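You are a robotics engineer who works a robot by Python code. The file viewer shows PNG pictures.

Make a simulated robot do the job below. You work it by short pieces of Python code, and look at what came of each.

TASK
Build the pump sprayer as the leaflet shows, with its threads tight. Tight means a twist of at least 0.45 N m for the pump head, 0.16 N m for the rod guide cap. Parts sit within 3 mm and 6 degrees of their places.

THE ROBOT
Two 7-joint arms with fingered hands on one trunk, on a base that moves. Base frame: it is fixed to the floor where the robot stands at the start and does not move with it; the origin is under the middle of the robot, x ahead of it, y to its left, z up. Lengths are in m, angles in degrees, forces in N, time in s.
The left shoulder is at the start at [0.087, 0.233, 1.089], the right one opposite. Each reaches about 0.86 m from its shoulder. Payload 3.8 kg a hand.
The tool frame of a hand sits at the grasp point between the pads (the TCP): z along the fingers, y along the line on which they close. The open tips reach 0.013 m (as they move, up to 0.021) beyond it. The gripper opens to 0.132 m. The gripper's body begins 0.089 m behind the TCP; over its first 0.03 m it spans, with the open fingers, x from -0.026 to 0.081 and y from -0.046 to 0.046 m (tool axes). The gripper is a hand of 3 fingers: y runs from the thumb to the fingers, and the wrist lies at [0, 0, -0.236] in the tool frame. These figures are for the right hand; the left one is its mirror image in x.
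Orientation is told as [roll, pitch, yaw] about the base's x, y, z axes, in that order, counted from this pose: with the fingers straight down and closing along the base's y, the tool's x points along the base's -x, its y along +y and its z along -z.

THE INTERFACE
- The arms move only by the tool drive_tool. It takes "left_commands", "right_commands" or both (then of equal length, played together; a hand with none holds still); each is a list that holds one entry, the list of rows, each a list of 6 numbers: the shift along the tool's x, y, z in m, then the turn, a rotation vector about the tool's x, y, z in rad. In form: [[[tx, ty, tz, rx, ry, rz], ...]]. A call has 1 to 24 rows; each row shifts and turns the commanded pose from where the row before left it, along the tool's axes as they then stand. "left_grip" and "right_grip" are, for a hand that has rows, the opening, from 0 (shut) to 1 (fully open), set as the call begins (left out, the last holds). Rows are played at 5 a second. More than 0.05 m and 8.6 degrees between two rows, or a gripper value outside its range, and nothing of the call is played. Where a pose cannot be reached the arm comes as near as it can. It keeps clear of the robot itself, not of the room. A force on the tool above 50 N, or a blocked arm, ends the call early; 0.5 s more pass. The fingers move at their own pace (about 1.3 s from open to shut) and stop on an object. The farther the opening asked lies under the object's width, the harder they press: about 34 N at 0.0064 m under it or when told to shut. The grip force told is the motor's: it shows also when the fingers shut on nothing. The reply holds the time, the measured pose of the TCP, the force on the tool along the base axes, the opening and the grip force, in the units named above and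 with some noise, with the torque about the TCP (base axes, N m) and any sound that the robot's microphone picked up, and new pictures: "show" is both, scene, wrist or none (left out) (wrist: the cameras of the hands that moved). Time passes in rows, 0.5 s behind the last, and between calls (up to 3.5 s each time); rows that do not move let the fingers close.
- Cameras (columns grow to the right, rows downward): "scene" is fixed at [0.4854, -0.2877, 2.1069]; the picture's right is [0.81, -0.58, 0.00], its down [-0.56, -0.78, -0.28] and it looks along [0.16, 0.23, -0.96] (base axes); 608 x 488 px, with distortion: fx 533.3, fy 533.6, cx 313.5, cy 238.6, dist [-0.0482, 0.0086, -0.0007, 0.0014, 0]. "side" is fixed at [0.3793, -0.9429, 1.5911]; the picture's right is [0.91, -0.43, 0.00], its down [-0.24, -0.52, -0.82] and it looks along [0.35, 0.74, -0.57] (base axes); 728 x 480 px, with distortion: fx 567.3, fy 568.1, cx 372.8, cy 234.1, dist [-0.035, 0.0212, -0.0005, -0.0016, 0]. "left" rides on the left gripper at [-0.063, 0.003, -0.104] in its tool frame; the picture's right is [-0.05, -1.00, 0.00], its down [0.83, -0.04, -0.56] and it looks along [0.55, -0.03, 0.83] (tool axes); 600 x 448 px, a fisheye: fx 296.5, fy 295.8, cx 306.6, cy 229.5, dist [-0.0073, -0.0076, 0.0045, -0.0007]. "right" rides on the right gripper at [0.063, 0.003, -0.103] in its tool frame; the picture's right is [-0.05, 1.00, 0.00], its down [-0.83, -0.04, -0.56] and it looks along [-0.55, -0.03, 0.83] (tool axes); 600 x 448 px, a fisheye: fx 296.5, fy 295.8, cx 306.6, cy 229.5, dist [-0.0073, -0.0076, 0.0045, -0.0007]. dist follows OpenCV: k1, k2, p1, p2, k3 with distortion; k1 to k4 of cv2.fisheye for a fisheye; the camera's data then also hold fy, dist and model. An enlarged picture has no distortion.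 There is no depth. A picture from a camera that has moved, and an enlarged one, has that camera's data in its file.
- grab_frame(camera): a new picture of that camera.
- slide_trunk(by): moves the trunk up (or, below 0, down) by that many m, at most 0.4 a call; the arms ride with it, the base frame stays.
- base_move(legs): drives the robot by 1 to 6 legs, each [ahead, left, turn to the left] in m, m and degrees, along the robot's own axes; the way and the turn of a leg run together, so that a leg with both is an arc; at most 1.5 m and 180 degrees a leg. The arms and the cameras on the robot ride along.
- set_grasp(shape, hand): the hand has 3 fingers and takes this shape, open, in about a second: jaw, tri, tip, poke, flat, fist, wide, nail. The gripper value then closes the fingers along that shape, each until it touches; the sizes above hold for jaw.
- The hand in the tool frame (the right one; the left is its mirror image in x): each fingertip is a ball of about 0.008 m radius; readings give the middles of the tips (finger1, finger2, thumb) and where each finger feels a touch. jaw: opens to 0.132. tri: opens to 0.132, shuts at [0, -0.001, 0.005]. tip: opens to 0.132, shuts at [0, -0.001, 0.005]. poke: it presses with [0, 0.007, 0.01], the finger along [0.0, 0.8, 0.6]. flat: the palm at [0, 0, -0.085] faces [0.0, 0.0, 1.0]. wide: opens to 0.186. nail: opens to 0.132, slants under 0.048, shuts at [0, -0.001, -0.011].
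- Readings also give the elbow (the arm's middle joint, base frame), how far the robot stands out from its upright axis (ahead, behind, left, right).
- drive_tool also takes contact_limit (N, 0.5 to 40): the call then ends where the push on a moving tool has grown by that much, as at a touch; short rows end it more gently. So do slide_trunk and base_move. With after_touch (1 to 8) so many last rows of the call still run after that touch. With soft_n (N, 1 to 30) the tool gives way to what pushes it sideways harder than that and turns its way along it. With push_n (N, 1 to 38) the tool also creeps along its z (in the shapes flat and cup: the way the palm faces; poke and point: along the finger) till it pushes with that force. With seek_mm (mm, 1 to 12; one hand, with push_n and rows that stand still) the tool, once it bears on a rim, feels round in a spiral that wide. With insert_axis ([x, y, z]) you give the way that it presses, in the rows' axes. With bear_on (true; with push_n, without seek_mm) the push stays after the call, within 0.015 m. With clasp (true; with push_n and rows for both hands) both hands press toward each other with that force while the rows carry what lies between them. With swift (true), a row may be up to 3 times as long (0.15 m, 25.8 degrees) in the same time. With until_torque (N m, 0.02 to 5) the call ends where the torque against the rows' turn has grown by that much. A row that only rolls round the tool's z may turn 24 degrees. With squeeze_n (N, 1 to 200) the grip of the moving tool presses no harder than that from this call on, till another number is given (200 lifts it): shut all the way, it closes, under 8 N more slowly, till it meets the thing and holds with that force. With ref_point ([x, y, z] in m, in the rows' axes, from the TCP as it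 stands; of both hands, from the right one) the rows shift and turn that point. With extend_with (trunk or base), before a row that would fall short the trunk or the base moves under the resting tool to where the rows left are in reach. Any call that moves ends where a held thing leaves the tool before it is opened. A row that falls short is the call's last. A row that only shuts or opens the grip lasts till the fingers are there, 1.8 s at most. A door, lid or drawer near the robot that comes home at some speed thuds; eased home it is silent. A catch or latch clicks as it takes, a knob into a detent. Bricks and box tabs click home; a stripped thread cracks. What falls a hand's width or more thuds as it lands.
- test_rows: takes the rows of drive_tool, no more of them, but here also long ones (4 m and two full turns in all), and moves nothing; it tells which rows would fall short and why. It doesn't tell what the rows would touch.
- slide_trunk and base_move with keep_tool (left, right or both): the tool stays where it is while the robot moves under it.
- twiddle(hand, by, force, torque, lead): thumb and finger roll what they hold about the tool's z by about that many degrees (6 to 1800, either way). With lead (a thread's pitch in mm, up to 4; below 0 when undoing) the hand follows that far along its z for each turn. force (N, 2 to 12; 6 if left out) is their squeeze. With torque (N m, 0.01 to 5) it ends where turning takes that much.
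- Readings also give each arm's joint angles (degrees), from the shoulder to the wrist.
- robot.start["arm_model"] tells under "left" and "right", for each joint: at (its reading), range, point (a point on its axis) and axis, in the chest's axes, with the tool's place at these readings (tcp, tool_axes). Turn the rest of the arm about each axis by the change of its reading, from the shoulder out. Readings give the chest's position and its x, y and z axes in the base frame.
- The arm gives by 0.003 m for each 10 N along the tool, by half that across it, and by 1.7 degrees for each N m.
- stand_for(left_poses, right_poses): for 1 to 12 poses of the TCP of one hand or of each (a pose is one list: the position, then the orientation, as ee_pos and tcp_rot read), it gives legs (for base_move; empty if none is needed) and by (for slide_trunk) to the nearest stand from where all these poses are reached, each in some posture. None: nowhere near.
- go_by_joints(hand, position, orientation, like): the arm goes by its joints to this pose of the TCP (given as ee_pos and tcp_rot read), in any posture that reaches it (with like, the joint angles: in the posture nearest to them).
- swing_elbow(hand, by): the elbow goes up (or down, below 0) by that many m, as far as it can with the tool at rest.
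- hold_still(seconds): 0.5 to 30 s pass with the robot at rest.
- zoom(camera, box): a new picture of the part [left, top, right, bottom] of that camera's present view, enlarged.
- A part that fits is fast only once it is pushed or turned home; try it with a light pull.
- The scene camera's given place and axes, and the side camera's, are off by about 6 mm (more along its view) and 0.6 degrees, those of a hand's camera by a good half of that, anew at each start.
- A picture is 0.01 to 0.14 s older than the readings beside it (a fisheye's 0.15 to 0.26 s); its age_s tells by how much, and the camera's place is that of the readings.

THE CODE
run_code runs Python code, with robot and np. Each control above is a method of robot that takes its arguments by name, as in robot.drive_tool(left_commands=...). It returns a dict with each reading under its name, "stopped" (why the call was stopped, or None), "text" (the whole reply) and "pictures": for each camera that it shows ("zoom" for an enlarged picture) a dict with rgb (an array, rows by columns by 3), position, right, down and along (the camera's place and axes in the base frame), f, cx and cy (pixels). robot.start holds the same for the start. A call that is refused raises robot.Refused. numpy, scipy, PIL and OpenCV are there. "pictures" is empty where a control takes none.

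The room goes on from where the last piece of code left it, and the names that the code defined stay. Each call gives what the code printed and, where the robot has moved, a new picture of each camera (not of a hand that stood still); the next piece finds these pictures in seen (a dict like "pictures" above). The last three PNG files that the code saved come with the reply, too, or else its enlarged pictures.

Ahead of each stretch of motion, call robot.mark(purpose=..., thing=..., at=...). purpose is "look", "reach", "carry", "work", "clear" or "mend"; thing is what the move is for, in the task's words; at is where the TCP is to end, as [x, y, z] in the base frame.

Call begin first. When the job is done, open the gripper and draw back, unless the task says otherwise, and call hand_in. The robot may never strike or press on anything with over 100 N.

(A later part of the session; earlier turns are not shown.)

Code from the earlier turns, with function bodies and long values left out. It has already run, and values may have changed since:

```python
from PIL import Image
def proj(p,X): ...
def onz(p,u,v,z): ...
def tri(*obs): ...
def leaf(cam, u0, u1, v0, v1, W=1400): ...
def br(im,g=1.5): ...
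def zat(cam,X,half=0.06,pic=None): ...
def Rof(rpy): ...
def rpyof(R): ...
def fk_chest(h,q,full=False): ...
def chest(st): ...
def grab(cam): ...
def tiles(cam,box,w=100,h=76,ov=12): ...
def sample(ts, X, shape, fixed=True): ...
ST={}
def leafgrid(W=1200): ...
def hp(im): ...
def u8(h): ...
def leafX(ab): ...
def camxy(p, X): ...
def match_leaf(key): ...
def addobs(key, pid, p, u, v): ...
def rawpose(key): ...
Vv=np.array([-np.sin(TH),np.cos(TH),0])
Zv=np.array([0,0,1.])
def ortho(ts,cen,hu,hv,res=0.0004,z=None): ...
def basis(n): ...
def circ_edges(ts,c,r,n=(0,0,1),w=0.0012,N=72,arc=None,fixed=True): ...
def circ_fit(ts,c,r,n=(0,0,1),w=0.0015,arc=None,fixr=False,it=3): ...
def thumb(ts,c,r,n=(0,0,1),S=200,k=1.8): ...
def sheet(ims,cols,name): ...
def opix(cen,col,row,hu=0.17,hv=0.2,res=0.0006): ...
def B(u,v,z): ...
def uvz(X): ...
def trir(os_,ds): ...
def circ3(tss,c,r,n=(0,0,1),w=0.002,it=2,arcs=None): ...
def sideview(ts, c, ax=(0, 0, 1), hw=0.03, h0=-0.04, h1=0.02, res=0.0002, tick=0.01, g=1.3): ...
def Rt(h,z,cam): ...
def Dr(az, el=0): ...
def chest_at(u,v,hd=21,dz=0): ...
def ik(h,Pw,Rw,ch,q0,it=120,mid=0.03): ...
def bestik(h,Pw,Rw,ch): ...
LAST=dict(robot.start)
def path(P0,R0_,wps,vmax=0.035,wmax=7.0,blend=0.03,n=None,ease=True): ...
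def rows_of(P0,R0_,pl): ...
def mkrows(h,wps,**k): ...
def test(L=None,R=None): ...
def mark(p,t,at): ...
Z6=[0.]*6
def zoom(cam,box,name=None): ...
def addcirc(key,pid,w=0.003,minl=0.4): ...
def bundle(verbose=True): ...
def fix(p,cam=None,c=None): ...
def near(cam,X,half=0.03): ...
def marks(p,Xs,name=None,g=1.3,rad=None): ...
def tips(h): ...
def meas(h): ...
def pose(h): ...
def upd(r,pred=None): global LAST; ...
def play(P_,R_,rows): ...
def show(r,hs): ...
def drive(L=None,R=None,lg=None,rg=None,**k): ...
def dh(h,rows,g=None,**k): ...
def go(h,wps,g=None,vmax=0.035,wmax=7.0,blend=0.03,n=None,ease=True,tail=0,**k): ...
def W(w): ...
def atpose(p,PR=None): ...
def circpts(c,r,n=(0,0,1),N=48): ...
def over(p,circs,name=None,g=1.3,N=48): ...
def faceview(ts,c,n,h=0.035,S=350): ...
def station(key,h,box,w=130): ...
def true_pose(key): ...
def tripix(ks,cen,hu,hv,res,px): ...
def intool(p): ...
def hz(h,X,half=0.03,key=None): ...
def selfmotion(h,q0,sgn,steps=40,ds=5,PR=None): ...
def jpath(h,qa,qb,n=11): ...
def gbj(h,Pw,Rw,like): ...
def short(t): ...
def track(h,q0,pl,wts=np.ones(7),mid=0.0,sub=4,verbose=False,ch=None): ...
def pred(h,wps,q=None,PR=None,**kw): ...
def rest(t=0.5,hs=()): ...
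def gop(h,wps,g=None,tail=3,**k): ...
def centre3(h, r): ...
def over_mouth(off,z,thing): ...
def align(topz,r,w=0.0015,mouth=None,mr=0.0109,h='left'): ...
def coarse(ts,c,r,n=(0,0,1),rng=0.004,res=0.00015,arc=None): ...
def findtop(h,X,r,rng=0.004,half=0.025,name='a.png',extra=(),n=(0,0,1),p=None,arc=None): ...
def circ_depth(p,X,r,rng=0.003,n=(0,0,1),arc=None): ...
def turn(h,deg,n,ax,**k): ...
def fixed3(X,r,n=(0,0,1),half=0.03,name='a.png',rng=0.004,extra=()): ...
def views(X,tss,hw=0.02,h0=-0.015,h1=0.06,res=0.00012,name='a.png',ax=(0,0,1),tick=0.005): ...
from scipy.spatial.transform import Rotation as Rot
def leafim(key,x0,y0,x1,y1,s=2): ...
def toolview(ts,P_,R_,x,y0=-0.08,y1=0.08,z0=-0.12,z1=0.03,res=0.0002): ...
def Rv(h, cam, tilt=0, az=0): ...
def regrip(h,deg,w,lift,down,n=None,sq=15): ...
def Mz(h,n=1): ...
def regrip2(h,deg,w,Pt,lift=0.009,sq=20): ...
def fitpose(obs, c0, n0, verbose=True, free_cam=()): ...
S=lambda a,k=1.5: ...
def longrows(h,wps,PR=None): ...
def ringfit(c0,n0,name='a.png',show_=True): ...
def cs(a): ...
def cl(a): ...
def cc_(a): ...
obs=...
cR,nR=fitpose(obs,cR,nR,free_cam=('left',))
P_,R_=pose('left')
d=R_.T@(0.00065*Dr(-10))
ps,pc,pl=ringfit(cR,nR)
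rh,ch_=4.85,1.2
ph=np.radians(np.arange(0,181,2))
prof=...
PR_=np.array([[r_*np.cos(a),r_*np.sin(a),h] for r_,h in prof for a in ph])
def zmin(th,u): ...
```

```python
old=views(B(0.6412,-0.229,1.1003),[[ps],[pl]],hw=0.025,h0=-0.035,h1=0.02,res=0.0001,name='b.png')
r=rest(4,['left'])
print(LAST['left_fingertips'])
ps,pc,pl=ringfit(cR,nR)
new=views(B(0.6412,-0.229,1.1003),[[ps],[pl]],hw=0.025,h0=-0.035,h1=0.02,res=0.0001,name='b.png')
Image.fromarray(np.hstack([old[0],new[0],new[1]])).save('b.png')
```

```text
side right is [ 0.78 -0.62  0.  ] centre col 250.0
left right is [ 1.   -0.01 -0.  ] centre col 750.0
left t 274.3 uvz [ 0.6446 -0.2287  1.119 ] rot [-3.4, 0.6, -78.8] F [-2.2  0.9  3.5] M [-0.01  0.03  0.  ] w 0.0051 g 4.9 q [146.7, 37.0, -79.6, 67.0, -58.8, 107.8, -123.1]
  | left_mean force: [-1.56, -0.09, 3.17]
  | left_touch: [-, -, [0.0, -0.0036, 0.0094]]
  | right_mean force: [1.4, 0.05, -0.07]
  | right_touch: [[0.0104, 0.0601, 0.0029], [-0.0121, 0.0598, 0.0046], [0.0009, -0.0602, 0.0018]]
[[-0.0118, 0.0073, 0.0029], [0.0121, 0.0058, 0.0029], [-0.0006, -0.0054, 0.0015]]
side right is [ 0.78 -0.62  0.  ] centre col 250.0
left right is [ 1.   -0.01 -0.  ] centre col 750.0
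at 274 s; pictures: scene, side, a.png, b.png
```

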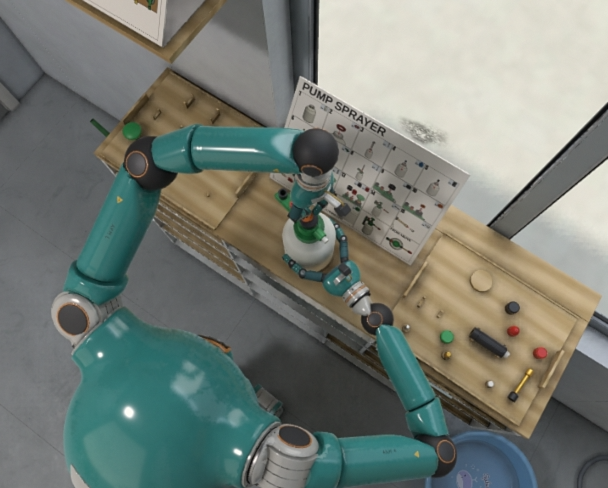

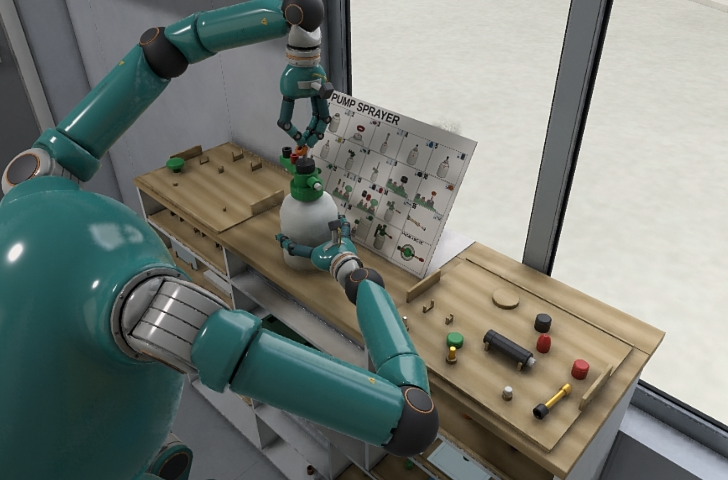

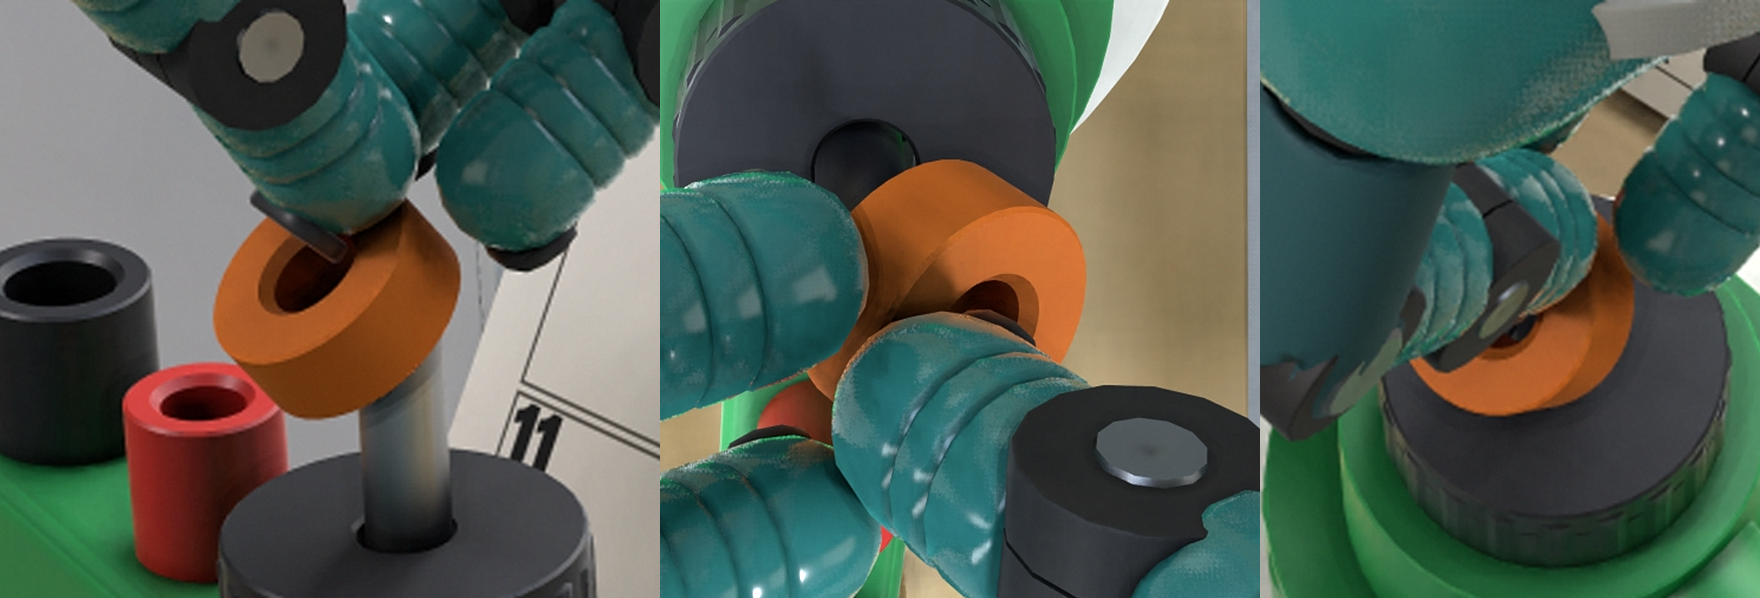

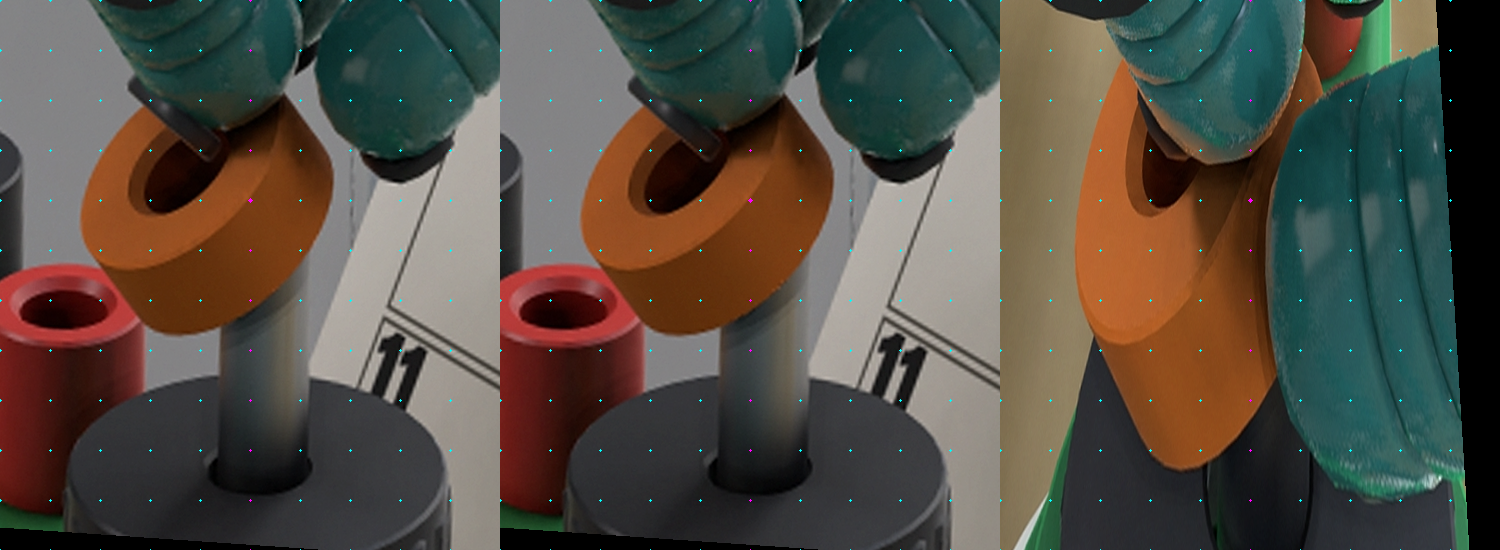

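```python
NAIL=np.array([-0.0005,-0.0064,0.011])
def leanstep(deg,du,dz=0,dv=0,n=8,ref=None):
    P_,R_=pose('left'); ref=NAIL if ref is None else ref
    rows=[];Rk=R_
    for k in range(n):
        d=Rk.T@((du*Dr(-10)+dv*Dr(80)+dz*Zv)/n); w=np.array([-np.radians(deg/n),0,0])
        rows.append([*map(float,d),*map(float,w)]); Rk=Rk@Rot.from_rotvec(w).as_matrix()
    r=dh('left',rows+[Z6]*3,ref_point=[float(a) for a in ref])
    P_,R_=pose('left'); print('nail',uvz(P_+R_@NAIL).round(4),LAST['left_fingertips'][2])
    ps,pc,pl=ringfit(cR,nR)
    views(B(0.6412,-0.229,1.1003),[[ps],[pl],[pc]],hw=0.025,h0=-0.035,h1=0.025,res=0.0001,name='b.png')
    return ps,pc,pl
P_,R_=pose('left'); print('nail',uvz(P_+R_@NAIL).round(4))
Rn=R_@Rot.from_rotvec([-np.radians(42),0,0]).as_matrix()
pred('left',[(P_+R_@NAIL-Rn@NAIL,Rn)])
ps,pc,pl=leanstep(7,0.001)
```

```text
nail [ 0.6376 -0.2279  1.1084]
    [ 147.   39.  -79.   72.  -61.  105. -121.] 0.0 [0.52 0.02 1.27]
    [ 148.   42.  -78.   80.  -65.  100. -117.] 0.0 [0.51 0.04 1.27]
    [ 149.   45.  -78.   88.  -69.   96. -113.] 0.0 [0.51 0.06 1.28]
    [ 149.   48.  -78.   96.  -74.   93. -108.] 0.0 [0.5  0.07 1.28]
    [ 150.   50.  -77.  103.  -80.   90. -103.] 0.0 [0.5  0.08 1.28]
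    [150.  52. -77. 110. -86.  88. -98.] 0.0 [0.49 0.09 1.28]
    [150.  52. -77. 113. -90.  88. -95.] 0.0 [0.49 0.09 1.28]
    [150.  52. -77. 113. -90.  88. -95.] 0.0 [0.49 0.09 1.28]
left t 276.6 uvz [ 0.6435 -0.2286  1.1195] rot [3.4, 0.7, -78.7] F [-1.   1.   2.9] M [ 0.02  0.05 -0.03] w 0.0042 g 4.9 q [147.7, 40.5, -79.2, 75.5, -62.4, 102.8, -119.3]
  | left_mean force: [-1.72, 0.68, 2.37]
  | left_touch: [-, -, [0.0009, -0.005, 0.0113]]
  | right_mean force: [1.31, -0.55, -0.41]
  | right_touch: [[0.0111, 0.0602, 0.0029], [-0.0116, 0.0601, 0.0034], [-0.0008, -0.0594, 0.002]]
nail [ 0.6378 -0.228   1.1081] [-0.0006, -0.0054, 0.0015]
side right is [ 0.78 -0.62  0.  ] centre col 250.0
left right is [ 0.98 -0.21 -0.  ] centre col 750.0
scene right is [ 0.58 -0.81  0.  ] centre col 1250.0
at 277 s; pictures: scene, left, side, a.png, b.png
```

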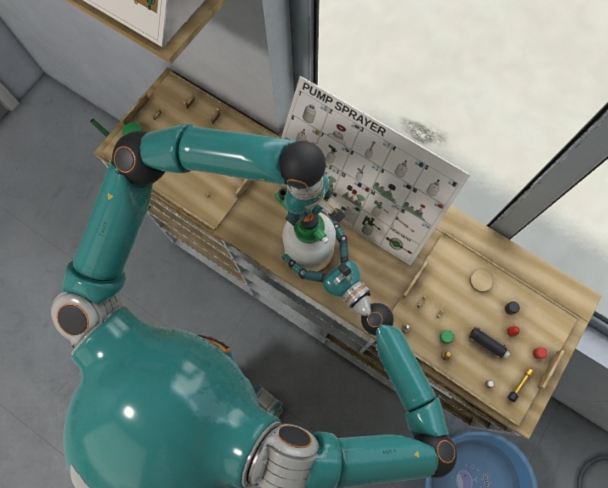

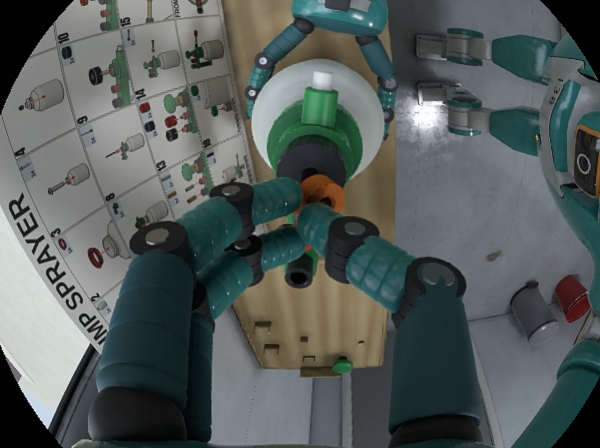

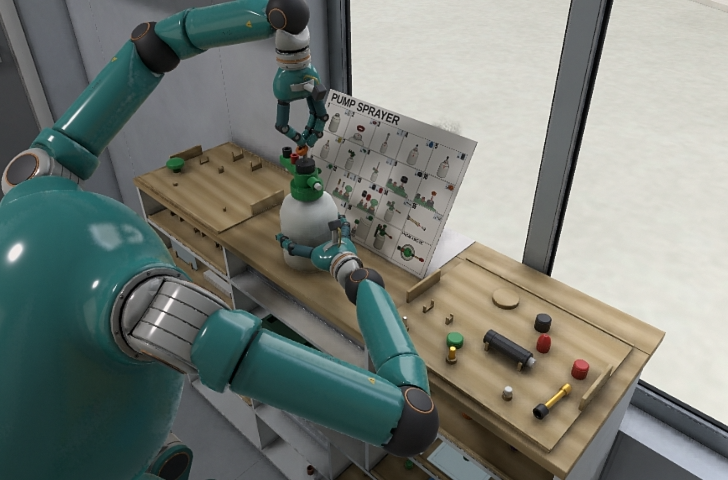

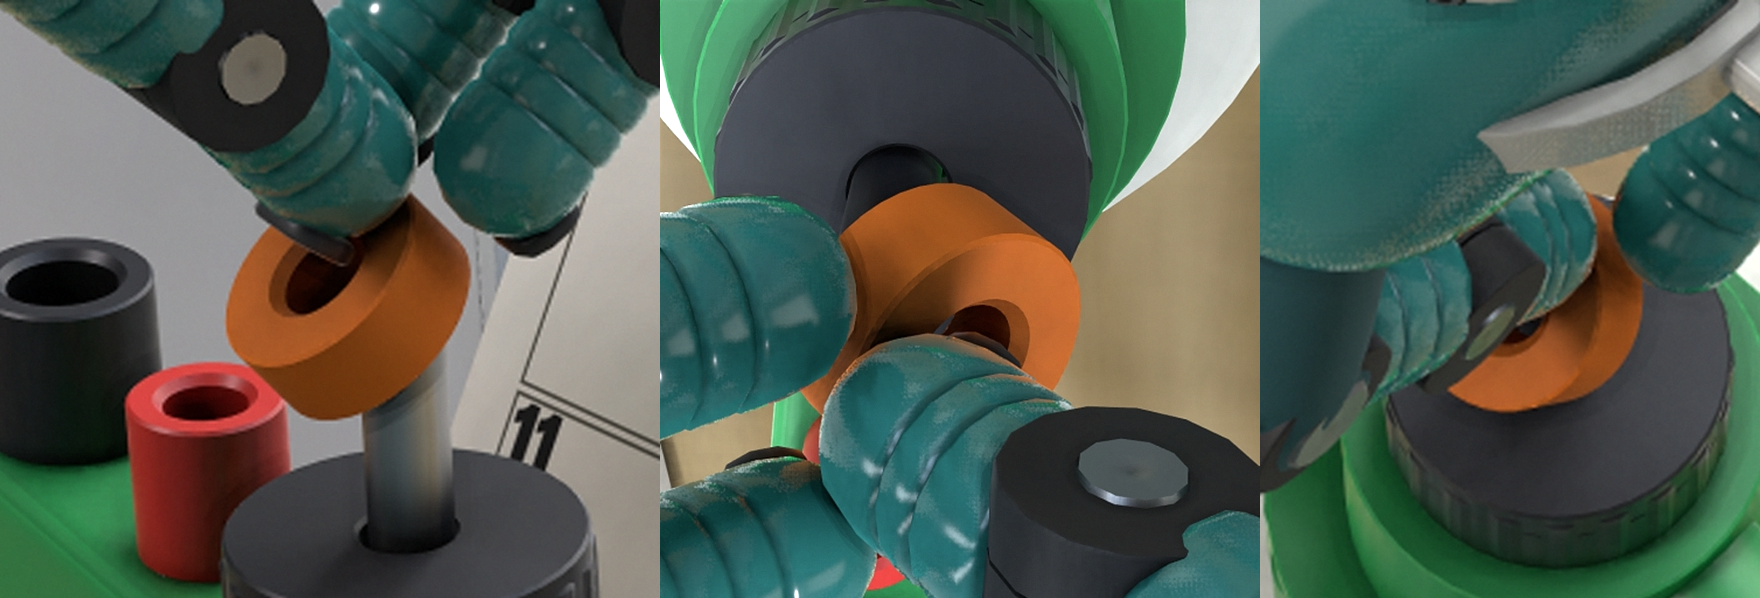

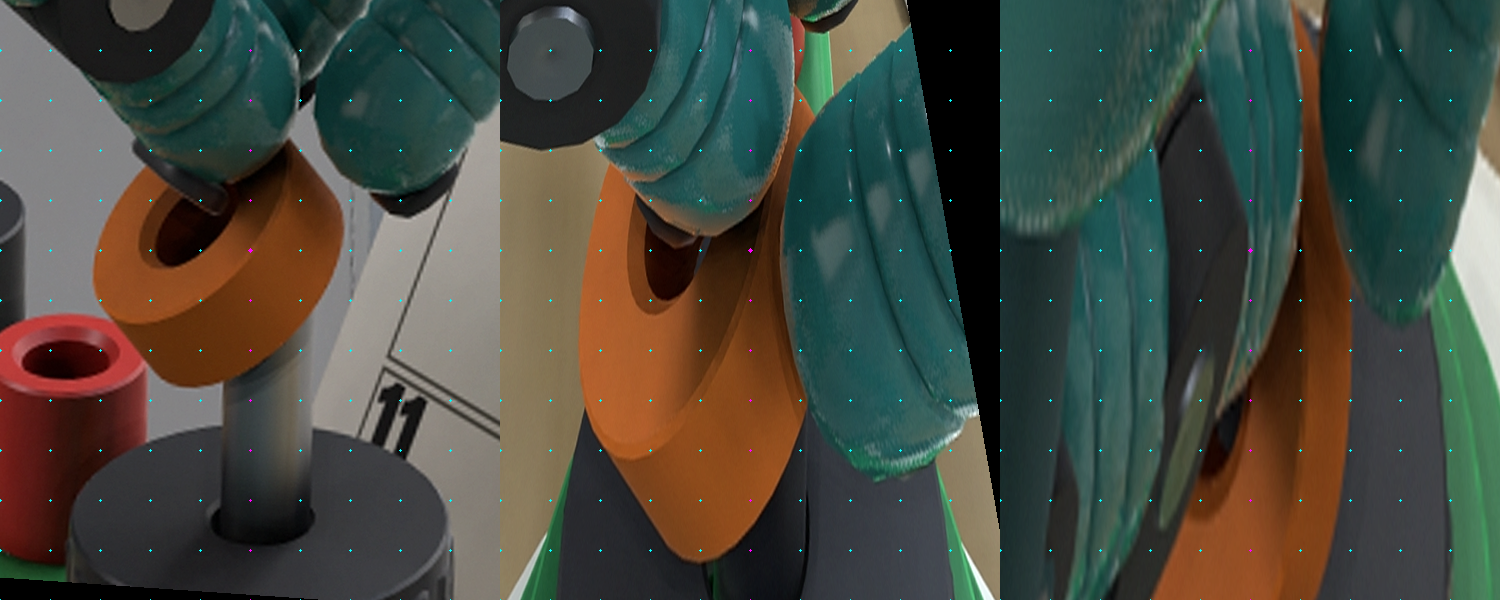

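```python
obs=[(ps,0.0115,0,cs([(226,318),(236,275),(262,235),(237,355),(268,366),(318,355),(362,318),(398,262),(411,212)])),
(ps,0.006,0,cs([(269,292),(280,258),(277,313),(298,315),(332,300),(362,262)])),
(ps,0.012,-0.0095,cs([(285,404),(325,418),(378,402),(428,365),(462,310),(470,272)])),
(pc,0.0115,0,cc_([(1445,390),(1475,407),(1505,411),(1550,397),(1582,365),(1601,310)])),
(pc,0.012,-0.0095,cc_([(1643,300),(1632,340),(1606,375)])),
(pl,0.0115,0,cl([(1020,234),(1062,252),(1080,300),(1072,360),(975,247),(925,280),(880,335)])),
(pl,0.006,0,cl([(1000,299),(1028,322),(1026,355),(965,308),(942,330)])),
(pl,0.012,-0.0095,cl([(945,183),(895,195),(845,232),(803,390),(818,410)]))]
cR,nR=fitpose(obs,cR,nR,free_cam=('left',))
print('tilt',np.degrees(np.arccos(nR[2])),'bottom',uvz(cR-0.01*nR).round(4))
c=coarse([ps,],B(0.6422,-0.229,1.0735),0.0187); c1,_,_=circ_fit([ps],c,0.0187,w=0.0006); print('cap by side',uvz(c1))
c=coarse([pl,],B(0.6422,-0.229,1.0735),0.0187); c1,_,_=circ_fit([pl],c,0.0187,w=0.0006); print('cap by left',uvz(c1))
```

```text
c [ 0.6343 -0.2278  1.1052] n [-0.587  0.152  0.795] rms 0.21 cam off [-0.4  0.4  0.6]
tilt 37.309116014435226 bottom [ 0.6401 -0.2294  1.0973]
cap by side [ 0.6417 -0.2296  1.0735]
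cap by left [ 0.6418 -0.2292  1.0735]
at 277 s; pictures: none, as the robot has not moved
```

```python
ps,pc,pl=leanstep(4,0.0018,dz=-0.0004,dv=0.0002,n=6)
```

```text
left t 278.5 uvz [ 0.6447 -0.2288  1.12  ] rot [7.4, 0.5, -79.0] F [-2.4  1.3  3.1] M [0.02 0.1  0.  ] w 0.0042 g 5.2 q [148.0, 42.4, -78.9, 80.0, -64.8, 99.9, -117.6]
  | left_mean force: [-2.7, 0.1, 3.37]
  | left_touch: [-, -, [-0.0001, -0.0051, 0.011]]
  | right_mean force: [2.56, 0.0, 0.24]
  | right_touch: [[0.0108, 0.0595, 0.0039], [-0.0121, 0.06, 0.0042], [-0.0001, -0.0596, 0.0019]]
nail [ 0.6398 -0.2283  1.1083] [-0.0006, -0.0054, 0.0015]
side right is [ 0.78 -0.62  0.  ] centre col 250.0
left right is [ 0.95 -0.3  -0.  ] centre col 750.0
scene right is [ 0.58 -0.81  0.  ] centre col 1250.0
at 279 s; pictures: scene, right, left, side, a.png, b.png
```

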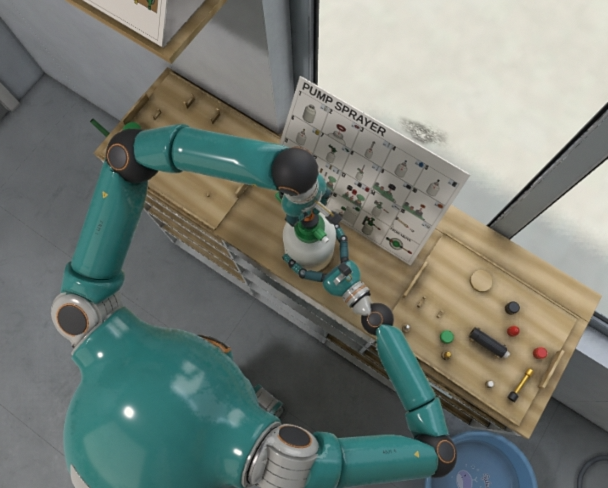

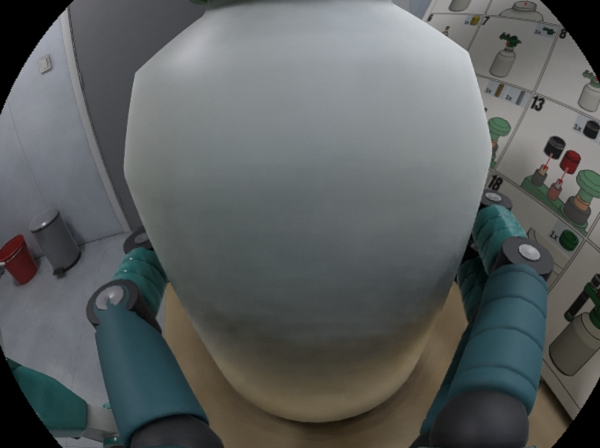

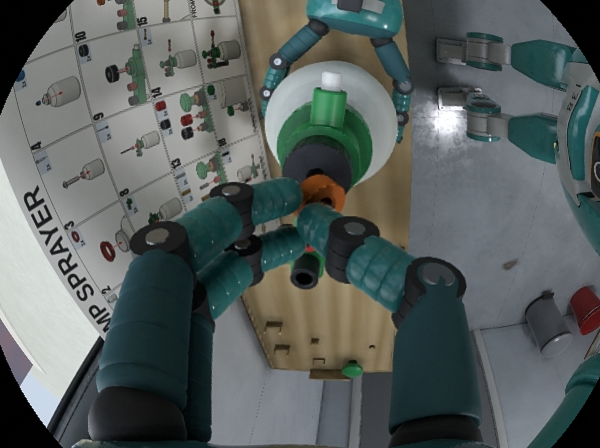

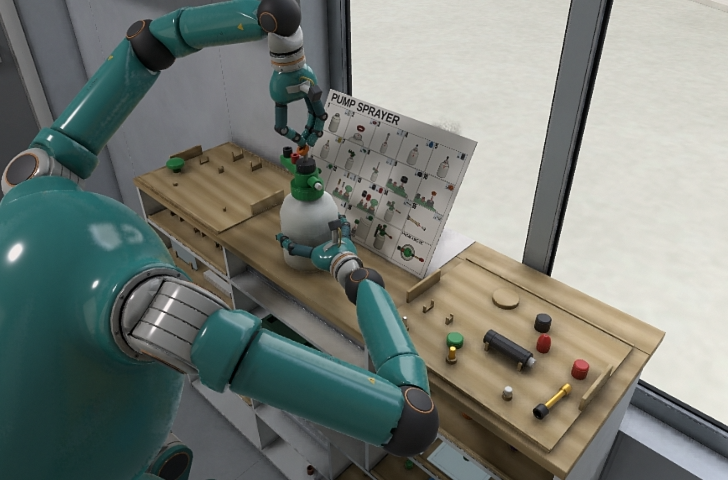

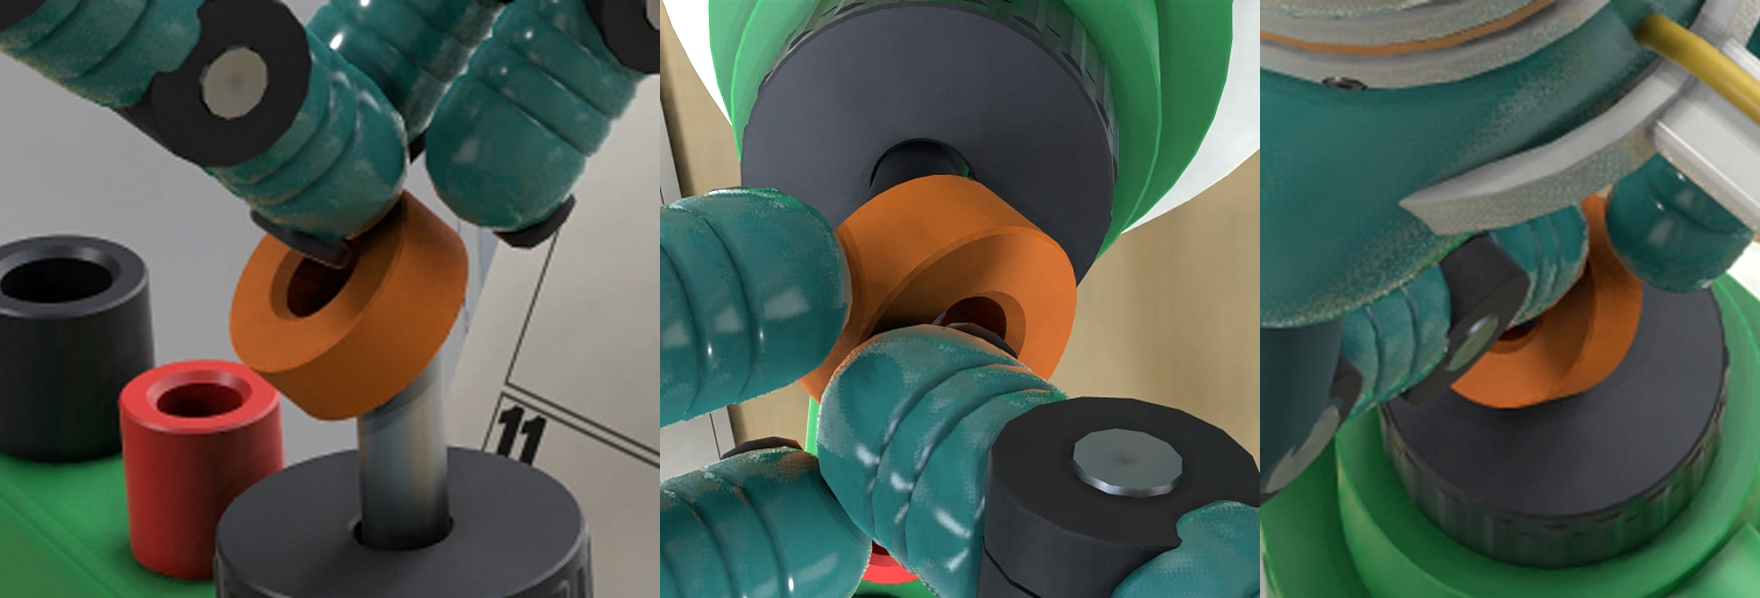

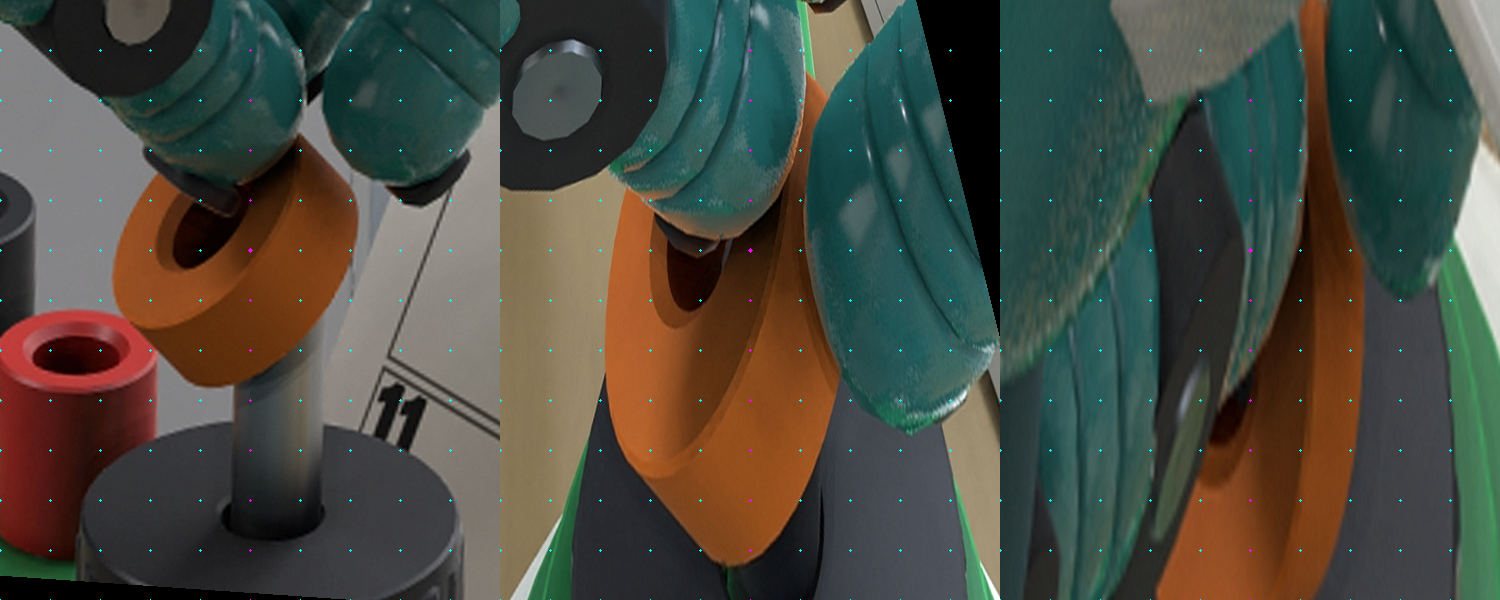

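```python
obs=[(ps,0.0115,0,cs([(230,322),(240,278),(266,237),(241,360),(268,371),(318,358),(362,318),(395,260),(407,205)])),
(ps,0.006,0,cs([(271,296),(282,260),(279,316),(298,318),(332,301),(362,260)])),
(ps,0.012,-0.0095,cs([(295,410),(332,420),(380,403),(428,363),(460,308),(468,270)])),
(pc,0.0115,0,cc_([(1450,385),(1478,403),(1508,408),(1550,393),(1580,360),(1598,305)])),
(pc,0.012,-0.0095,cc_([(1642,295),(1631,338),(1604,373)])),
(pl,0.0115,0,cl([(1015,230),(1058,248),(1077,297),(1068,358),(968,242),(918,275),(872,328)])),
(pl,0.006,0,cl([(992,291),(1022,315),(1022,350),(958,300),(937,320)])),
(pl,0.012,-0.0095,cl([(940,175),(888,187),(838,226),(802,380),(812,402)]))]
cR,nR=fitpose(obs,cR,nR,free_cam=('left',))
print('tilt',np.degrees(np.arccos(nR[2])),'bottom',uvz(cR-0.01*nR).round(4))
c=coarse([ps,],B(0.6422,-0.229,1.0735),0.0187); c1,_,_=circ_fit([ps],c,0.0187,w=0.0006); print('cap by side',uvz(c1))
c=coarse([pl,],B(0.6422,-0.229,1.0735),0.0187); c1,_,_=circ_fit([pl],c,0.0187,w=0.0006); print('cap by left',uvz(c1))
```

```text
c [ 0.6361 -0.228   1.1046] n [-0.617  0.181  0.766] rms 0.24 cam off [-0.2  0.2  1.3]
tilt 39.98989456845839 bottom [ 0.6423 -0.2298  1.097 ]
cap by side [ 0.643  -0.2295  1.0735]
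cap by left [ 0.6427 -0.2293  1.0735]
at 279 s; pictures: none, as the robot has not moved
```

```python
ps,pc,pl=leanstep(-1,0.002,dz=0.0005,dv=-0.0002,n=4)
```

```text
left t 280.4 uvz [ 0.6472 -0.2295  1.1193] rot [6.9, 0.4, -79.0] F [-0.1  0.   0. ] M [0.   0.03 0.02] w 0.0 g 8.1 q [147.8, 41.9, -78.9, 78.7, -64.7, 100.3, -118.2]
  | left_mean force: [-0.24, 0.12, 0.06]
  | right_mean force: [-0.27, -0.22, -0.05]
  | right_touch: [[0.0108, 0.0597, 0.0025], [-0.0118, 0.0598, 0.0034], [0.0001, -0.0598, 0.001]]
nail [ 0.6421 -0.2291  1.1076] [-0.0002, -0.0029, 0.0027]
side right is [ 0.78 -0.62  0.  ] centre col 250.0
left right is [ 0.97 -0.25 -0.  ] centre col 750.0
scene right is [ 0.58 -0.81  0.  ] centre col 1250.0
at 280 s; pictures: scene, right, left, side, a.png, b.png
```

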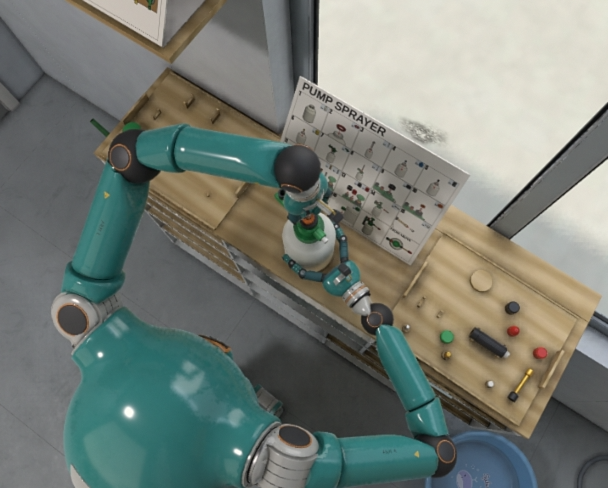

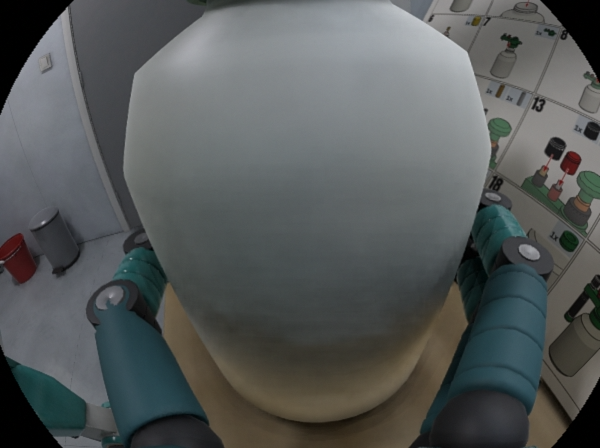

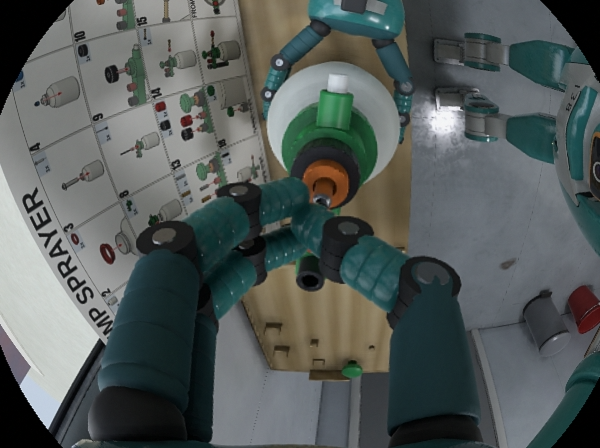

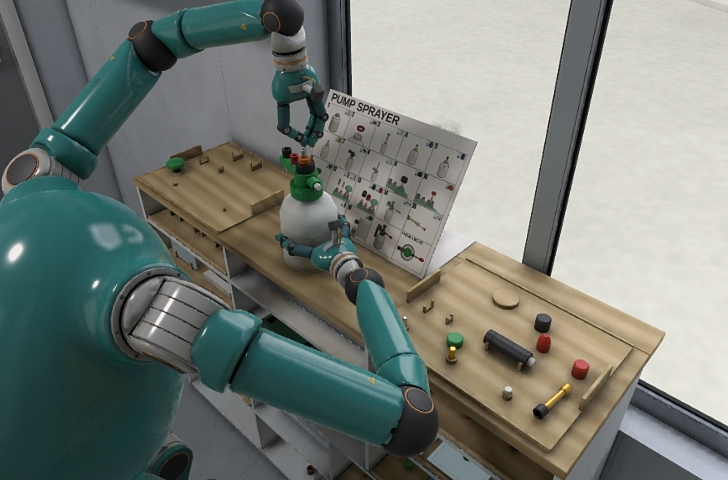

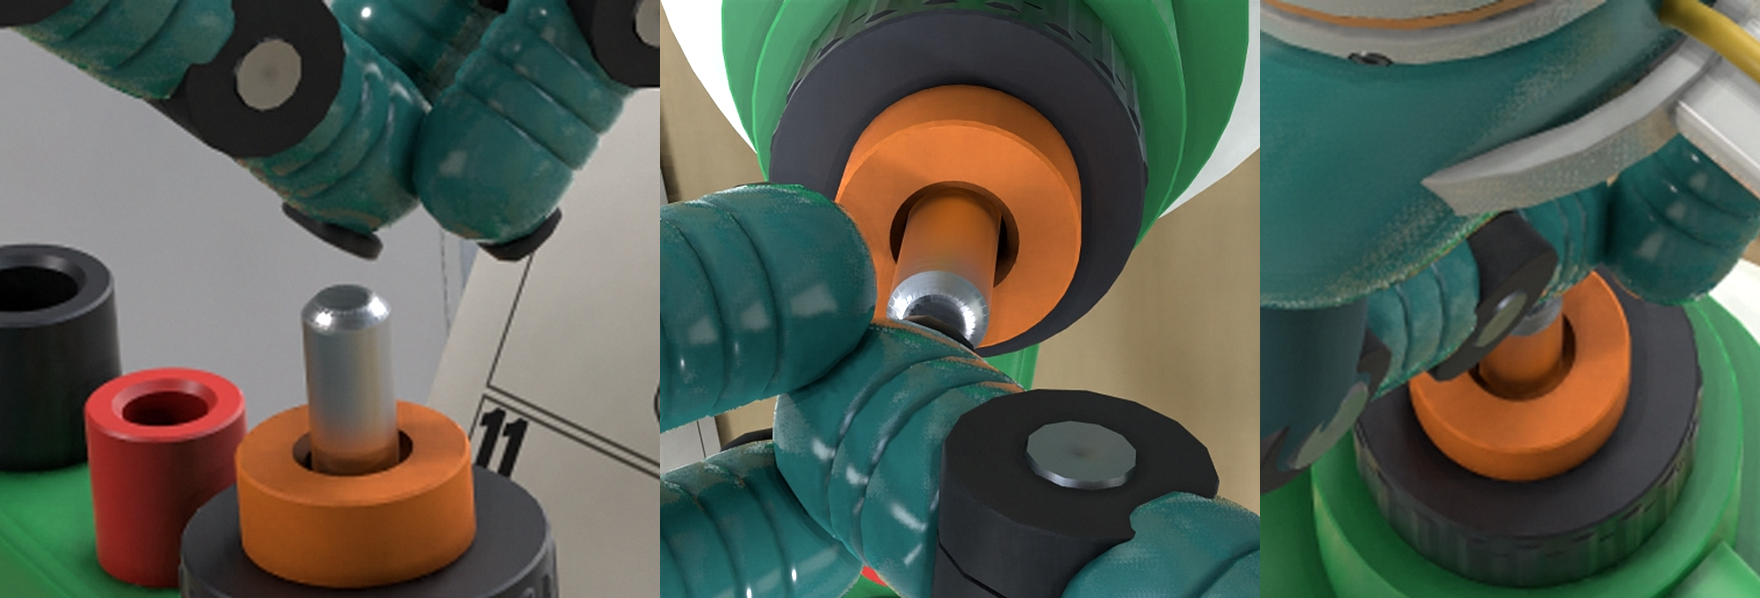

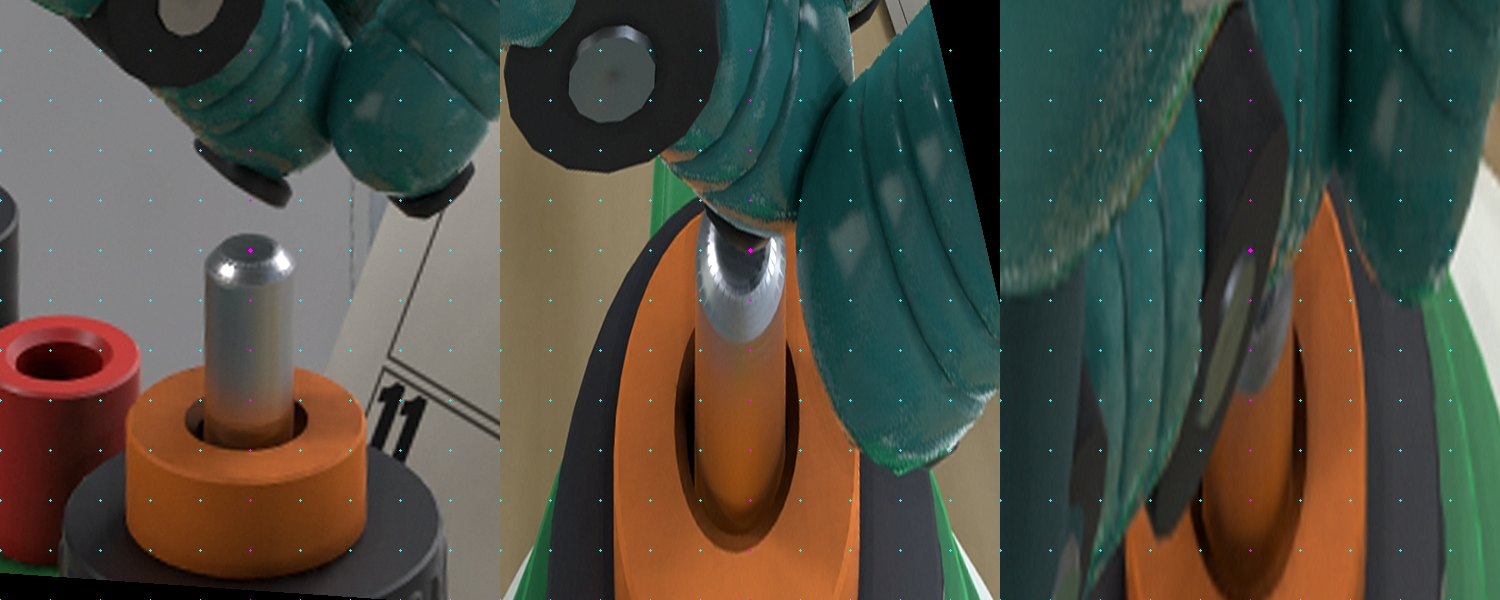

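```python
KN=B(0.638,0.326,0.8727)
P_,R_=pose('left')
Rg=Rv('left',-72)
Pg=KN+0.001*Zv-0.001*Rg[:,1]
mark('reach','green knob',Pg)
wp=[(P_+0.012*Zv+0.01*Vv,R_,0.02),(B(0.625,-0.12,1.12),Rv('left',-90)),(B(0.61,0.0,1.04),Rv('left',-80)),(B(0.63,0.25,0.95),Rg),(Pg+0.035*Zv,Rg)]
pred('left',wp)
r=gop('left',wp,W(0.06),vmax=0.04)
p=hz('left',KN,0.04)
views(KN,[ST['side0'],[p]],hw=0.035,h0=-0.045,h1=0.03,res=0.00014,name='b.png')
c=findtop('left',KN,0.0238,p=p)
```

```text
[ 148.   43.  -78.   79.  -65.  101. -119.] 0.0 [0.51 0.05 1.27]
    [ 145.   57.  -77.   89.  -60.  105. -112.] 0.0 [0.5  0.13 1.26]
    [ 137.   73.  -77.  104.  -62.  102. -109.] 0.0 [0.47 0.21 1.23]
    [ 129.   87.  -77.  109.  -67.  100. -116.] 0.0 [0.42 0.27 1.19]
    [ 121.   98.  -78.  106.  -72.   97. -129.] 0.0 [0.37 0.3  1.17]
    [ 112.  104.  -79.   96.  -75.   93. -144.] 0.0 [0.34 0.32 1.16]
    [ 104.  104.  -81.   84.  -75.   87. -158.] 0.0 [0.34 0.32 1.15]
    [ 104.  104.  -81.   84.  -75.   87. -158.] 0.0 [0.34 0.32 1.15]
left t 284.5 uvz [0.6354 0.3274 0.9118] rot [0.0, 0.4, -51.1] F [0.5 0.7 0.6] M [ 0.02 -0.02  0.01] w 0.0593 g 0.1 q [109.4, 103.7, -86.5, 83.8, -74.9, 86.3, -158.1]
  | left_mean force: [0.29, 0.49, -0.23]
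  | right_mean force: [-0.11, -0.22, -0.3]
  | right_touch: [[0.011, 0.0599, 0.0029], [-0.0122, 0.0594, 0.0046], [-0.0003, -0.0603, 0.0022]]
side right is [ 0.91 -0.42  0.  ] centre col 250.00000000000006
left right is [ 0.96  0.29 -0.  ] centre col 750.0
fit [0.6387 0.3281 0.8727] r 24.32 inl 0.64 shift [0.7 2.1 0. ] tool [-0.0006  0.0033  0.0391]
at 285 s; pictures: scene, left, side, b.png, a.png
```

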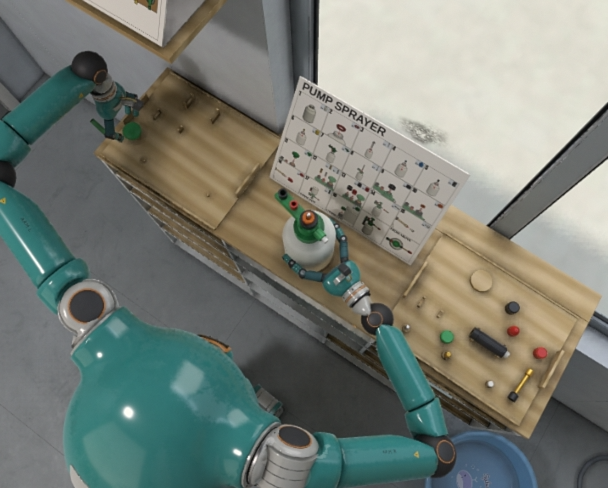

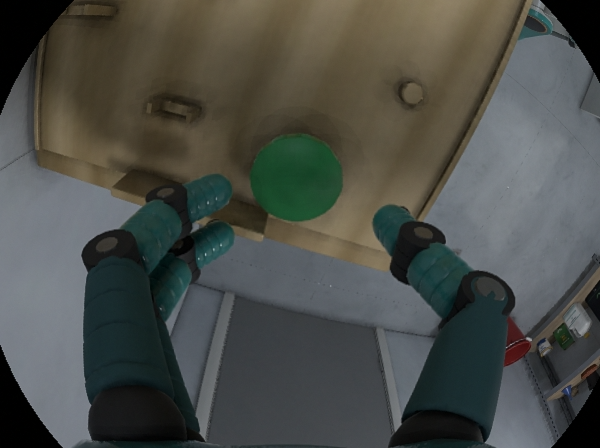

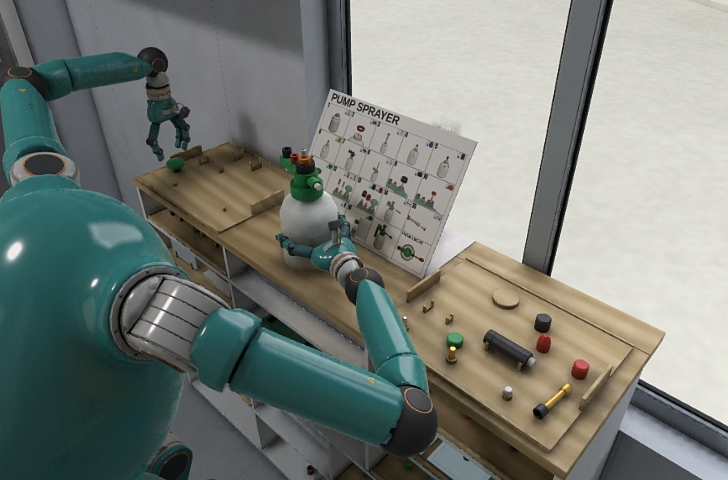

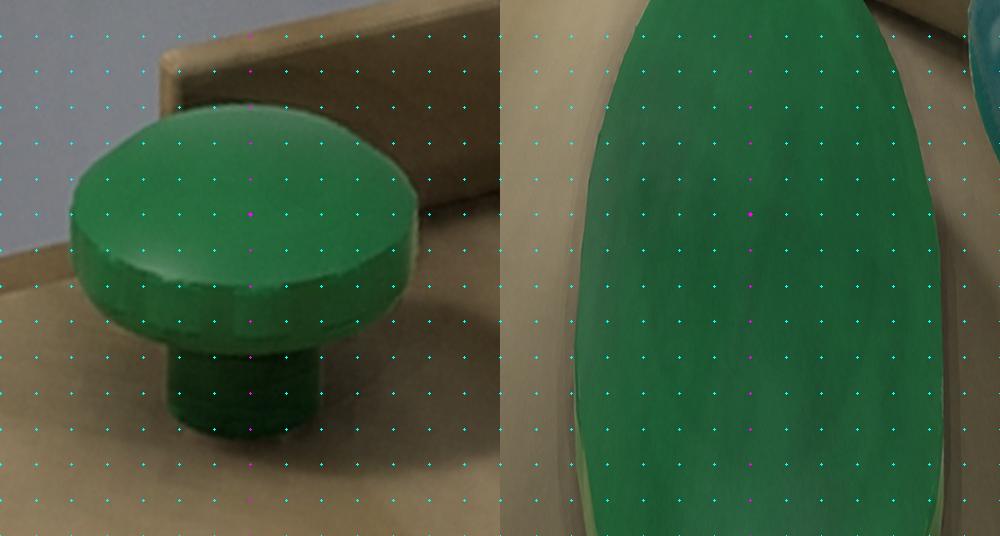

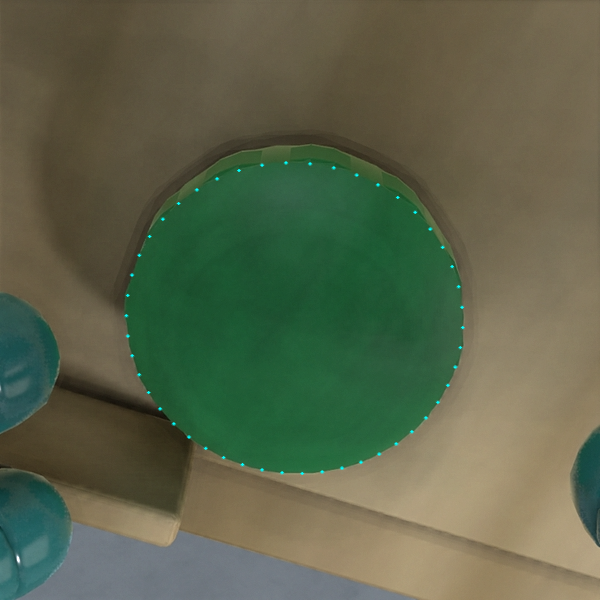

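```python
P_,R_=pose('left')
Pg=P_+R_@np.array([-0.001,0.0023,0.0375])
r=go('left',[(Pg-0.012*R_[:,2],R_,0.012),(Pg,R_,0.006)],blend=0.004,contact_limit=4)
r=dh('left',[Z6]*3,0,squeeze_n=20)
print(LAST['left_fingertips'],centre3('left',0.024))
P_,R_=pose('left')
p=hz('left',P_,0.04)
c,inl=circ_depth(p,P_+R_@np.array([0,0.001,0.0015]),0.0243,rng=0.003); print(R_.T@(c-P_),inl)
c2=findtop('left',P_+R_@np.array([0,0.001,0.0015]),0.0243,p=p)
ps=near('side',KN,0.05)
views(c2,[[ps]],hw=0.05,h0=-0.04,h1=0.03,res=0.00014,name='b.png')
```

```text
left t 286.5 uvz [0.6374 0.3269 0.8735] rot [0.0, 0.4, -51.1] F [-0.6  0.1 -0.2] M [-0.   -0.01 -0.01] w 0.0593 g 0.1 q [105.1, 102.5, -88.0, 84.4, -74.7, 80.3, -157.9]
  | right_touch: [[0.0106, 0.0601, 0.0036], [-0.0122, 0.0603, 0.0039], [0.0003, -0.06, 0.0024]]
left t 288.2 uvz [0.6371 0.3268 0.8733] rot [0.0, 0.4, -51.1] F [-0.5 -0.2  0. ] M [0.01 0.03 0.02] w 0.0407 g 19.9 q [105.1, 102.6, -88.0, 84.4, -74.7, 80.3, -157.9]
  | left_mean force: [0.13, 0.05, 0.05]
  | left_touch: [[-0.0107, 0.0241, 0.0054], [0.0092, 0.0233, 0.0048], [0.0009, -0.0227, 0.0041]]
  | right_mean force: [-0.14, -0.04, -0.17]
  | right_touch: [[0.0106, 0.0603, 0.0031], [-0.0116, 0.0594, 0.0037], [0.0001, -0.0596, 0.0026]]
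[[-0.0117, 0.0283, 0.0046], [0.0124, 0.0281, 0.0045], [0.0003, -0.0292, 0.0033]] [0.0001 0.0009 0.0298]
[ 0.0011  0.0005 -0.0009] 0.7083333333333333
fit [0.6366 0.3296 0.8718] r 24.73 inl 0.64 shift [-1.5  2.5  0. ] tool [0.0028 0.0003 0.0015]
side right is [ 0.91 -0.42  0.  ] centre col 357.14285714285717
at 288 s; pictures: scene, left, side, a.png, b.png
```

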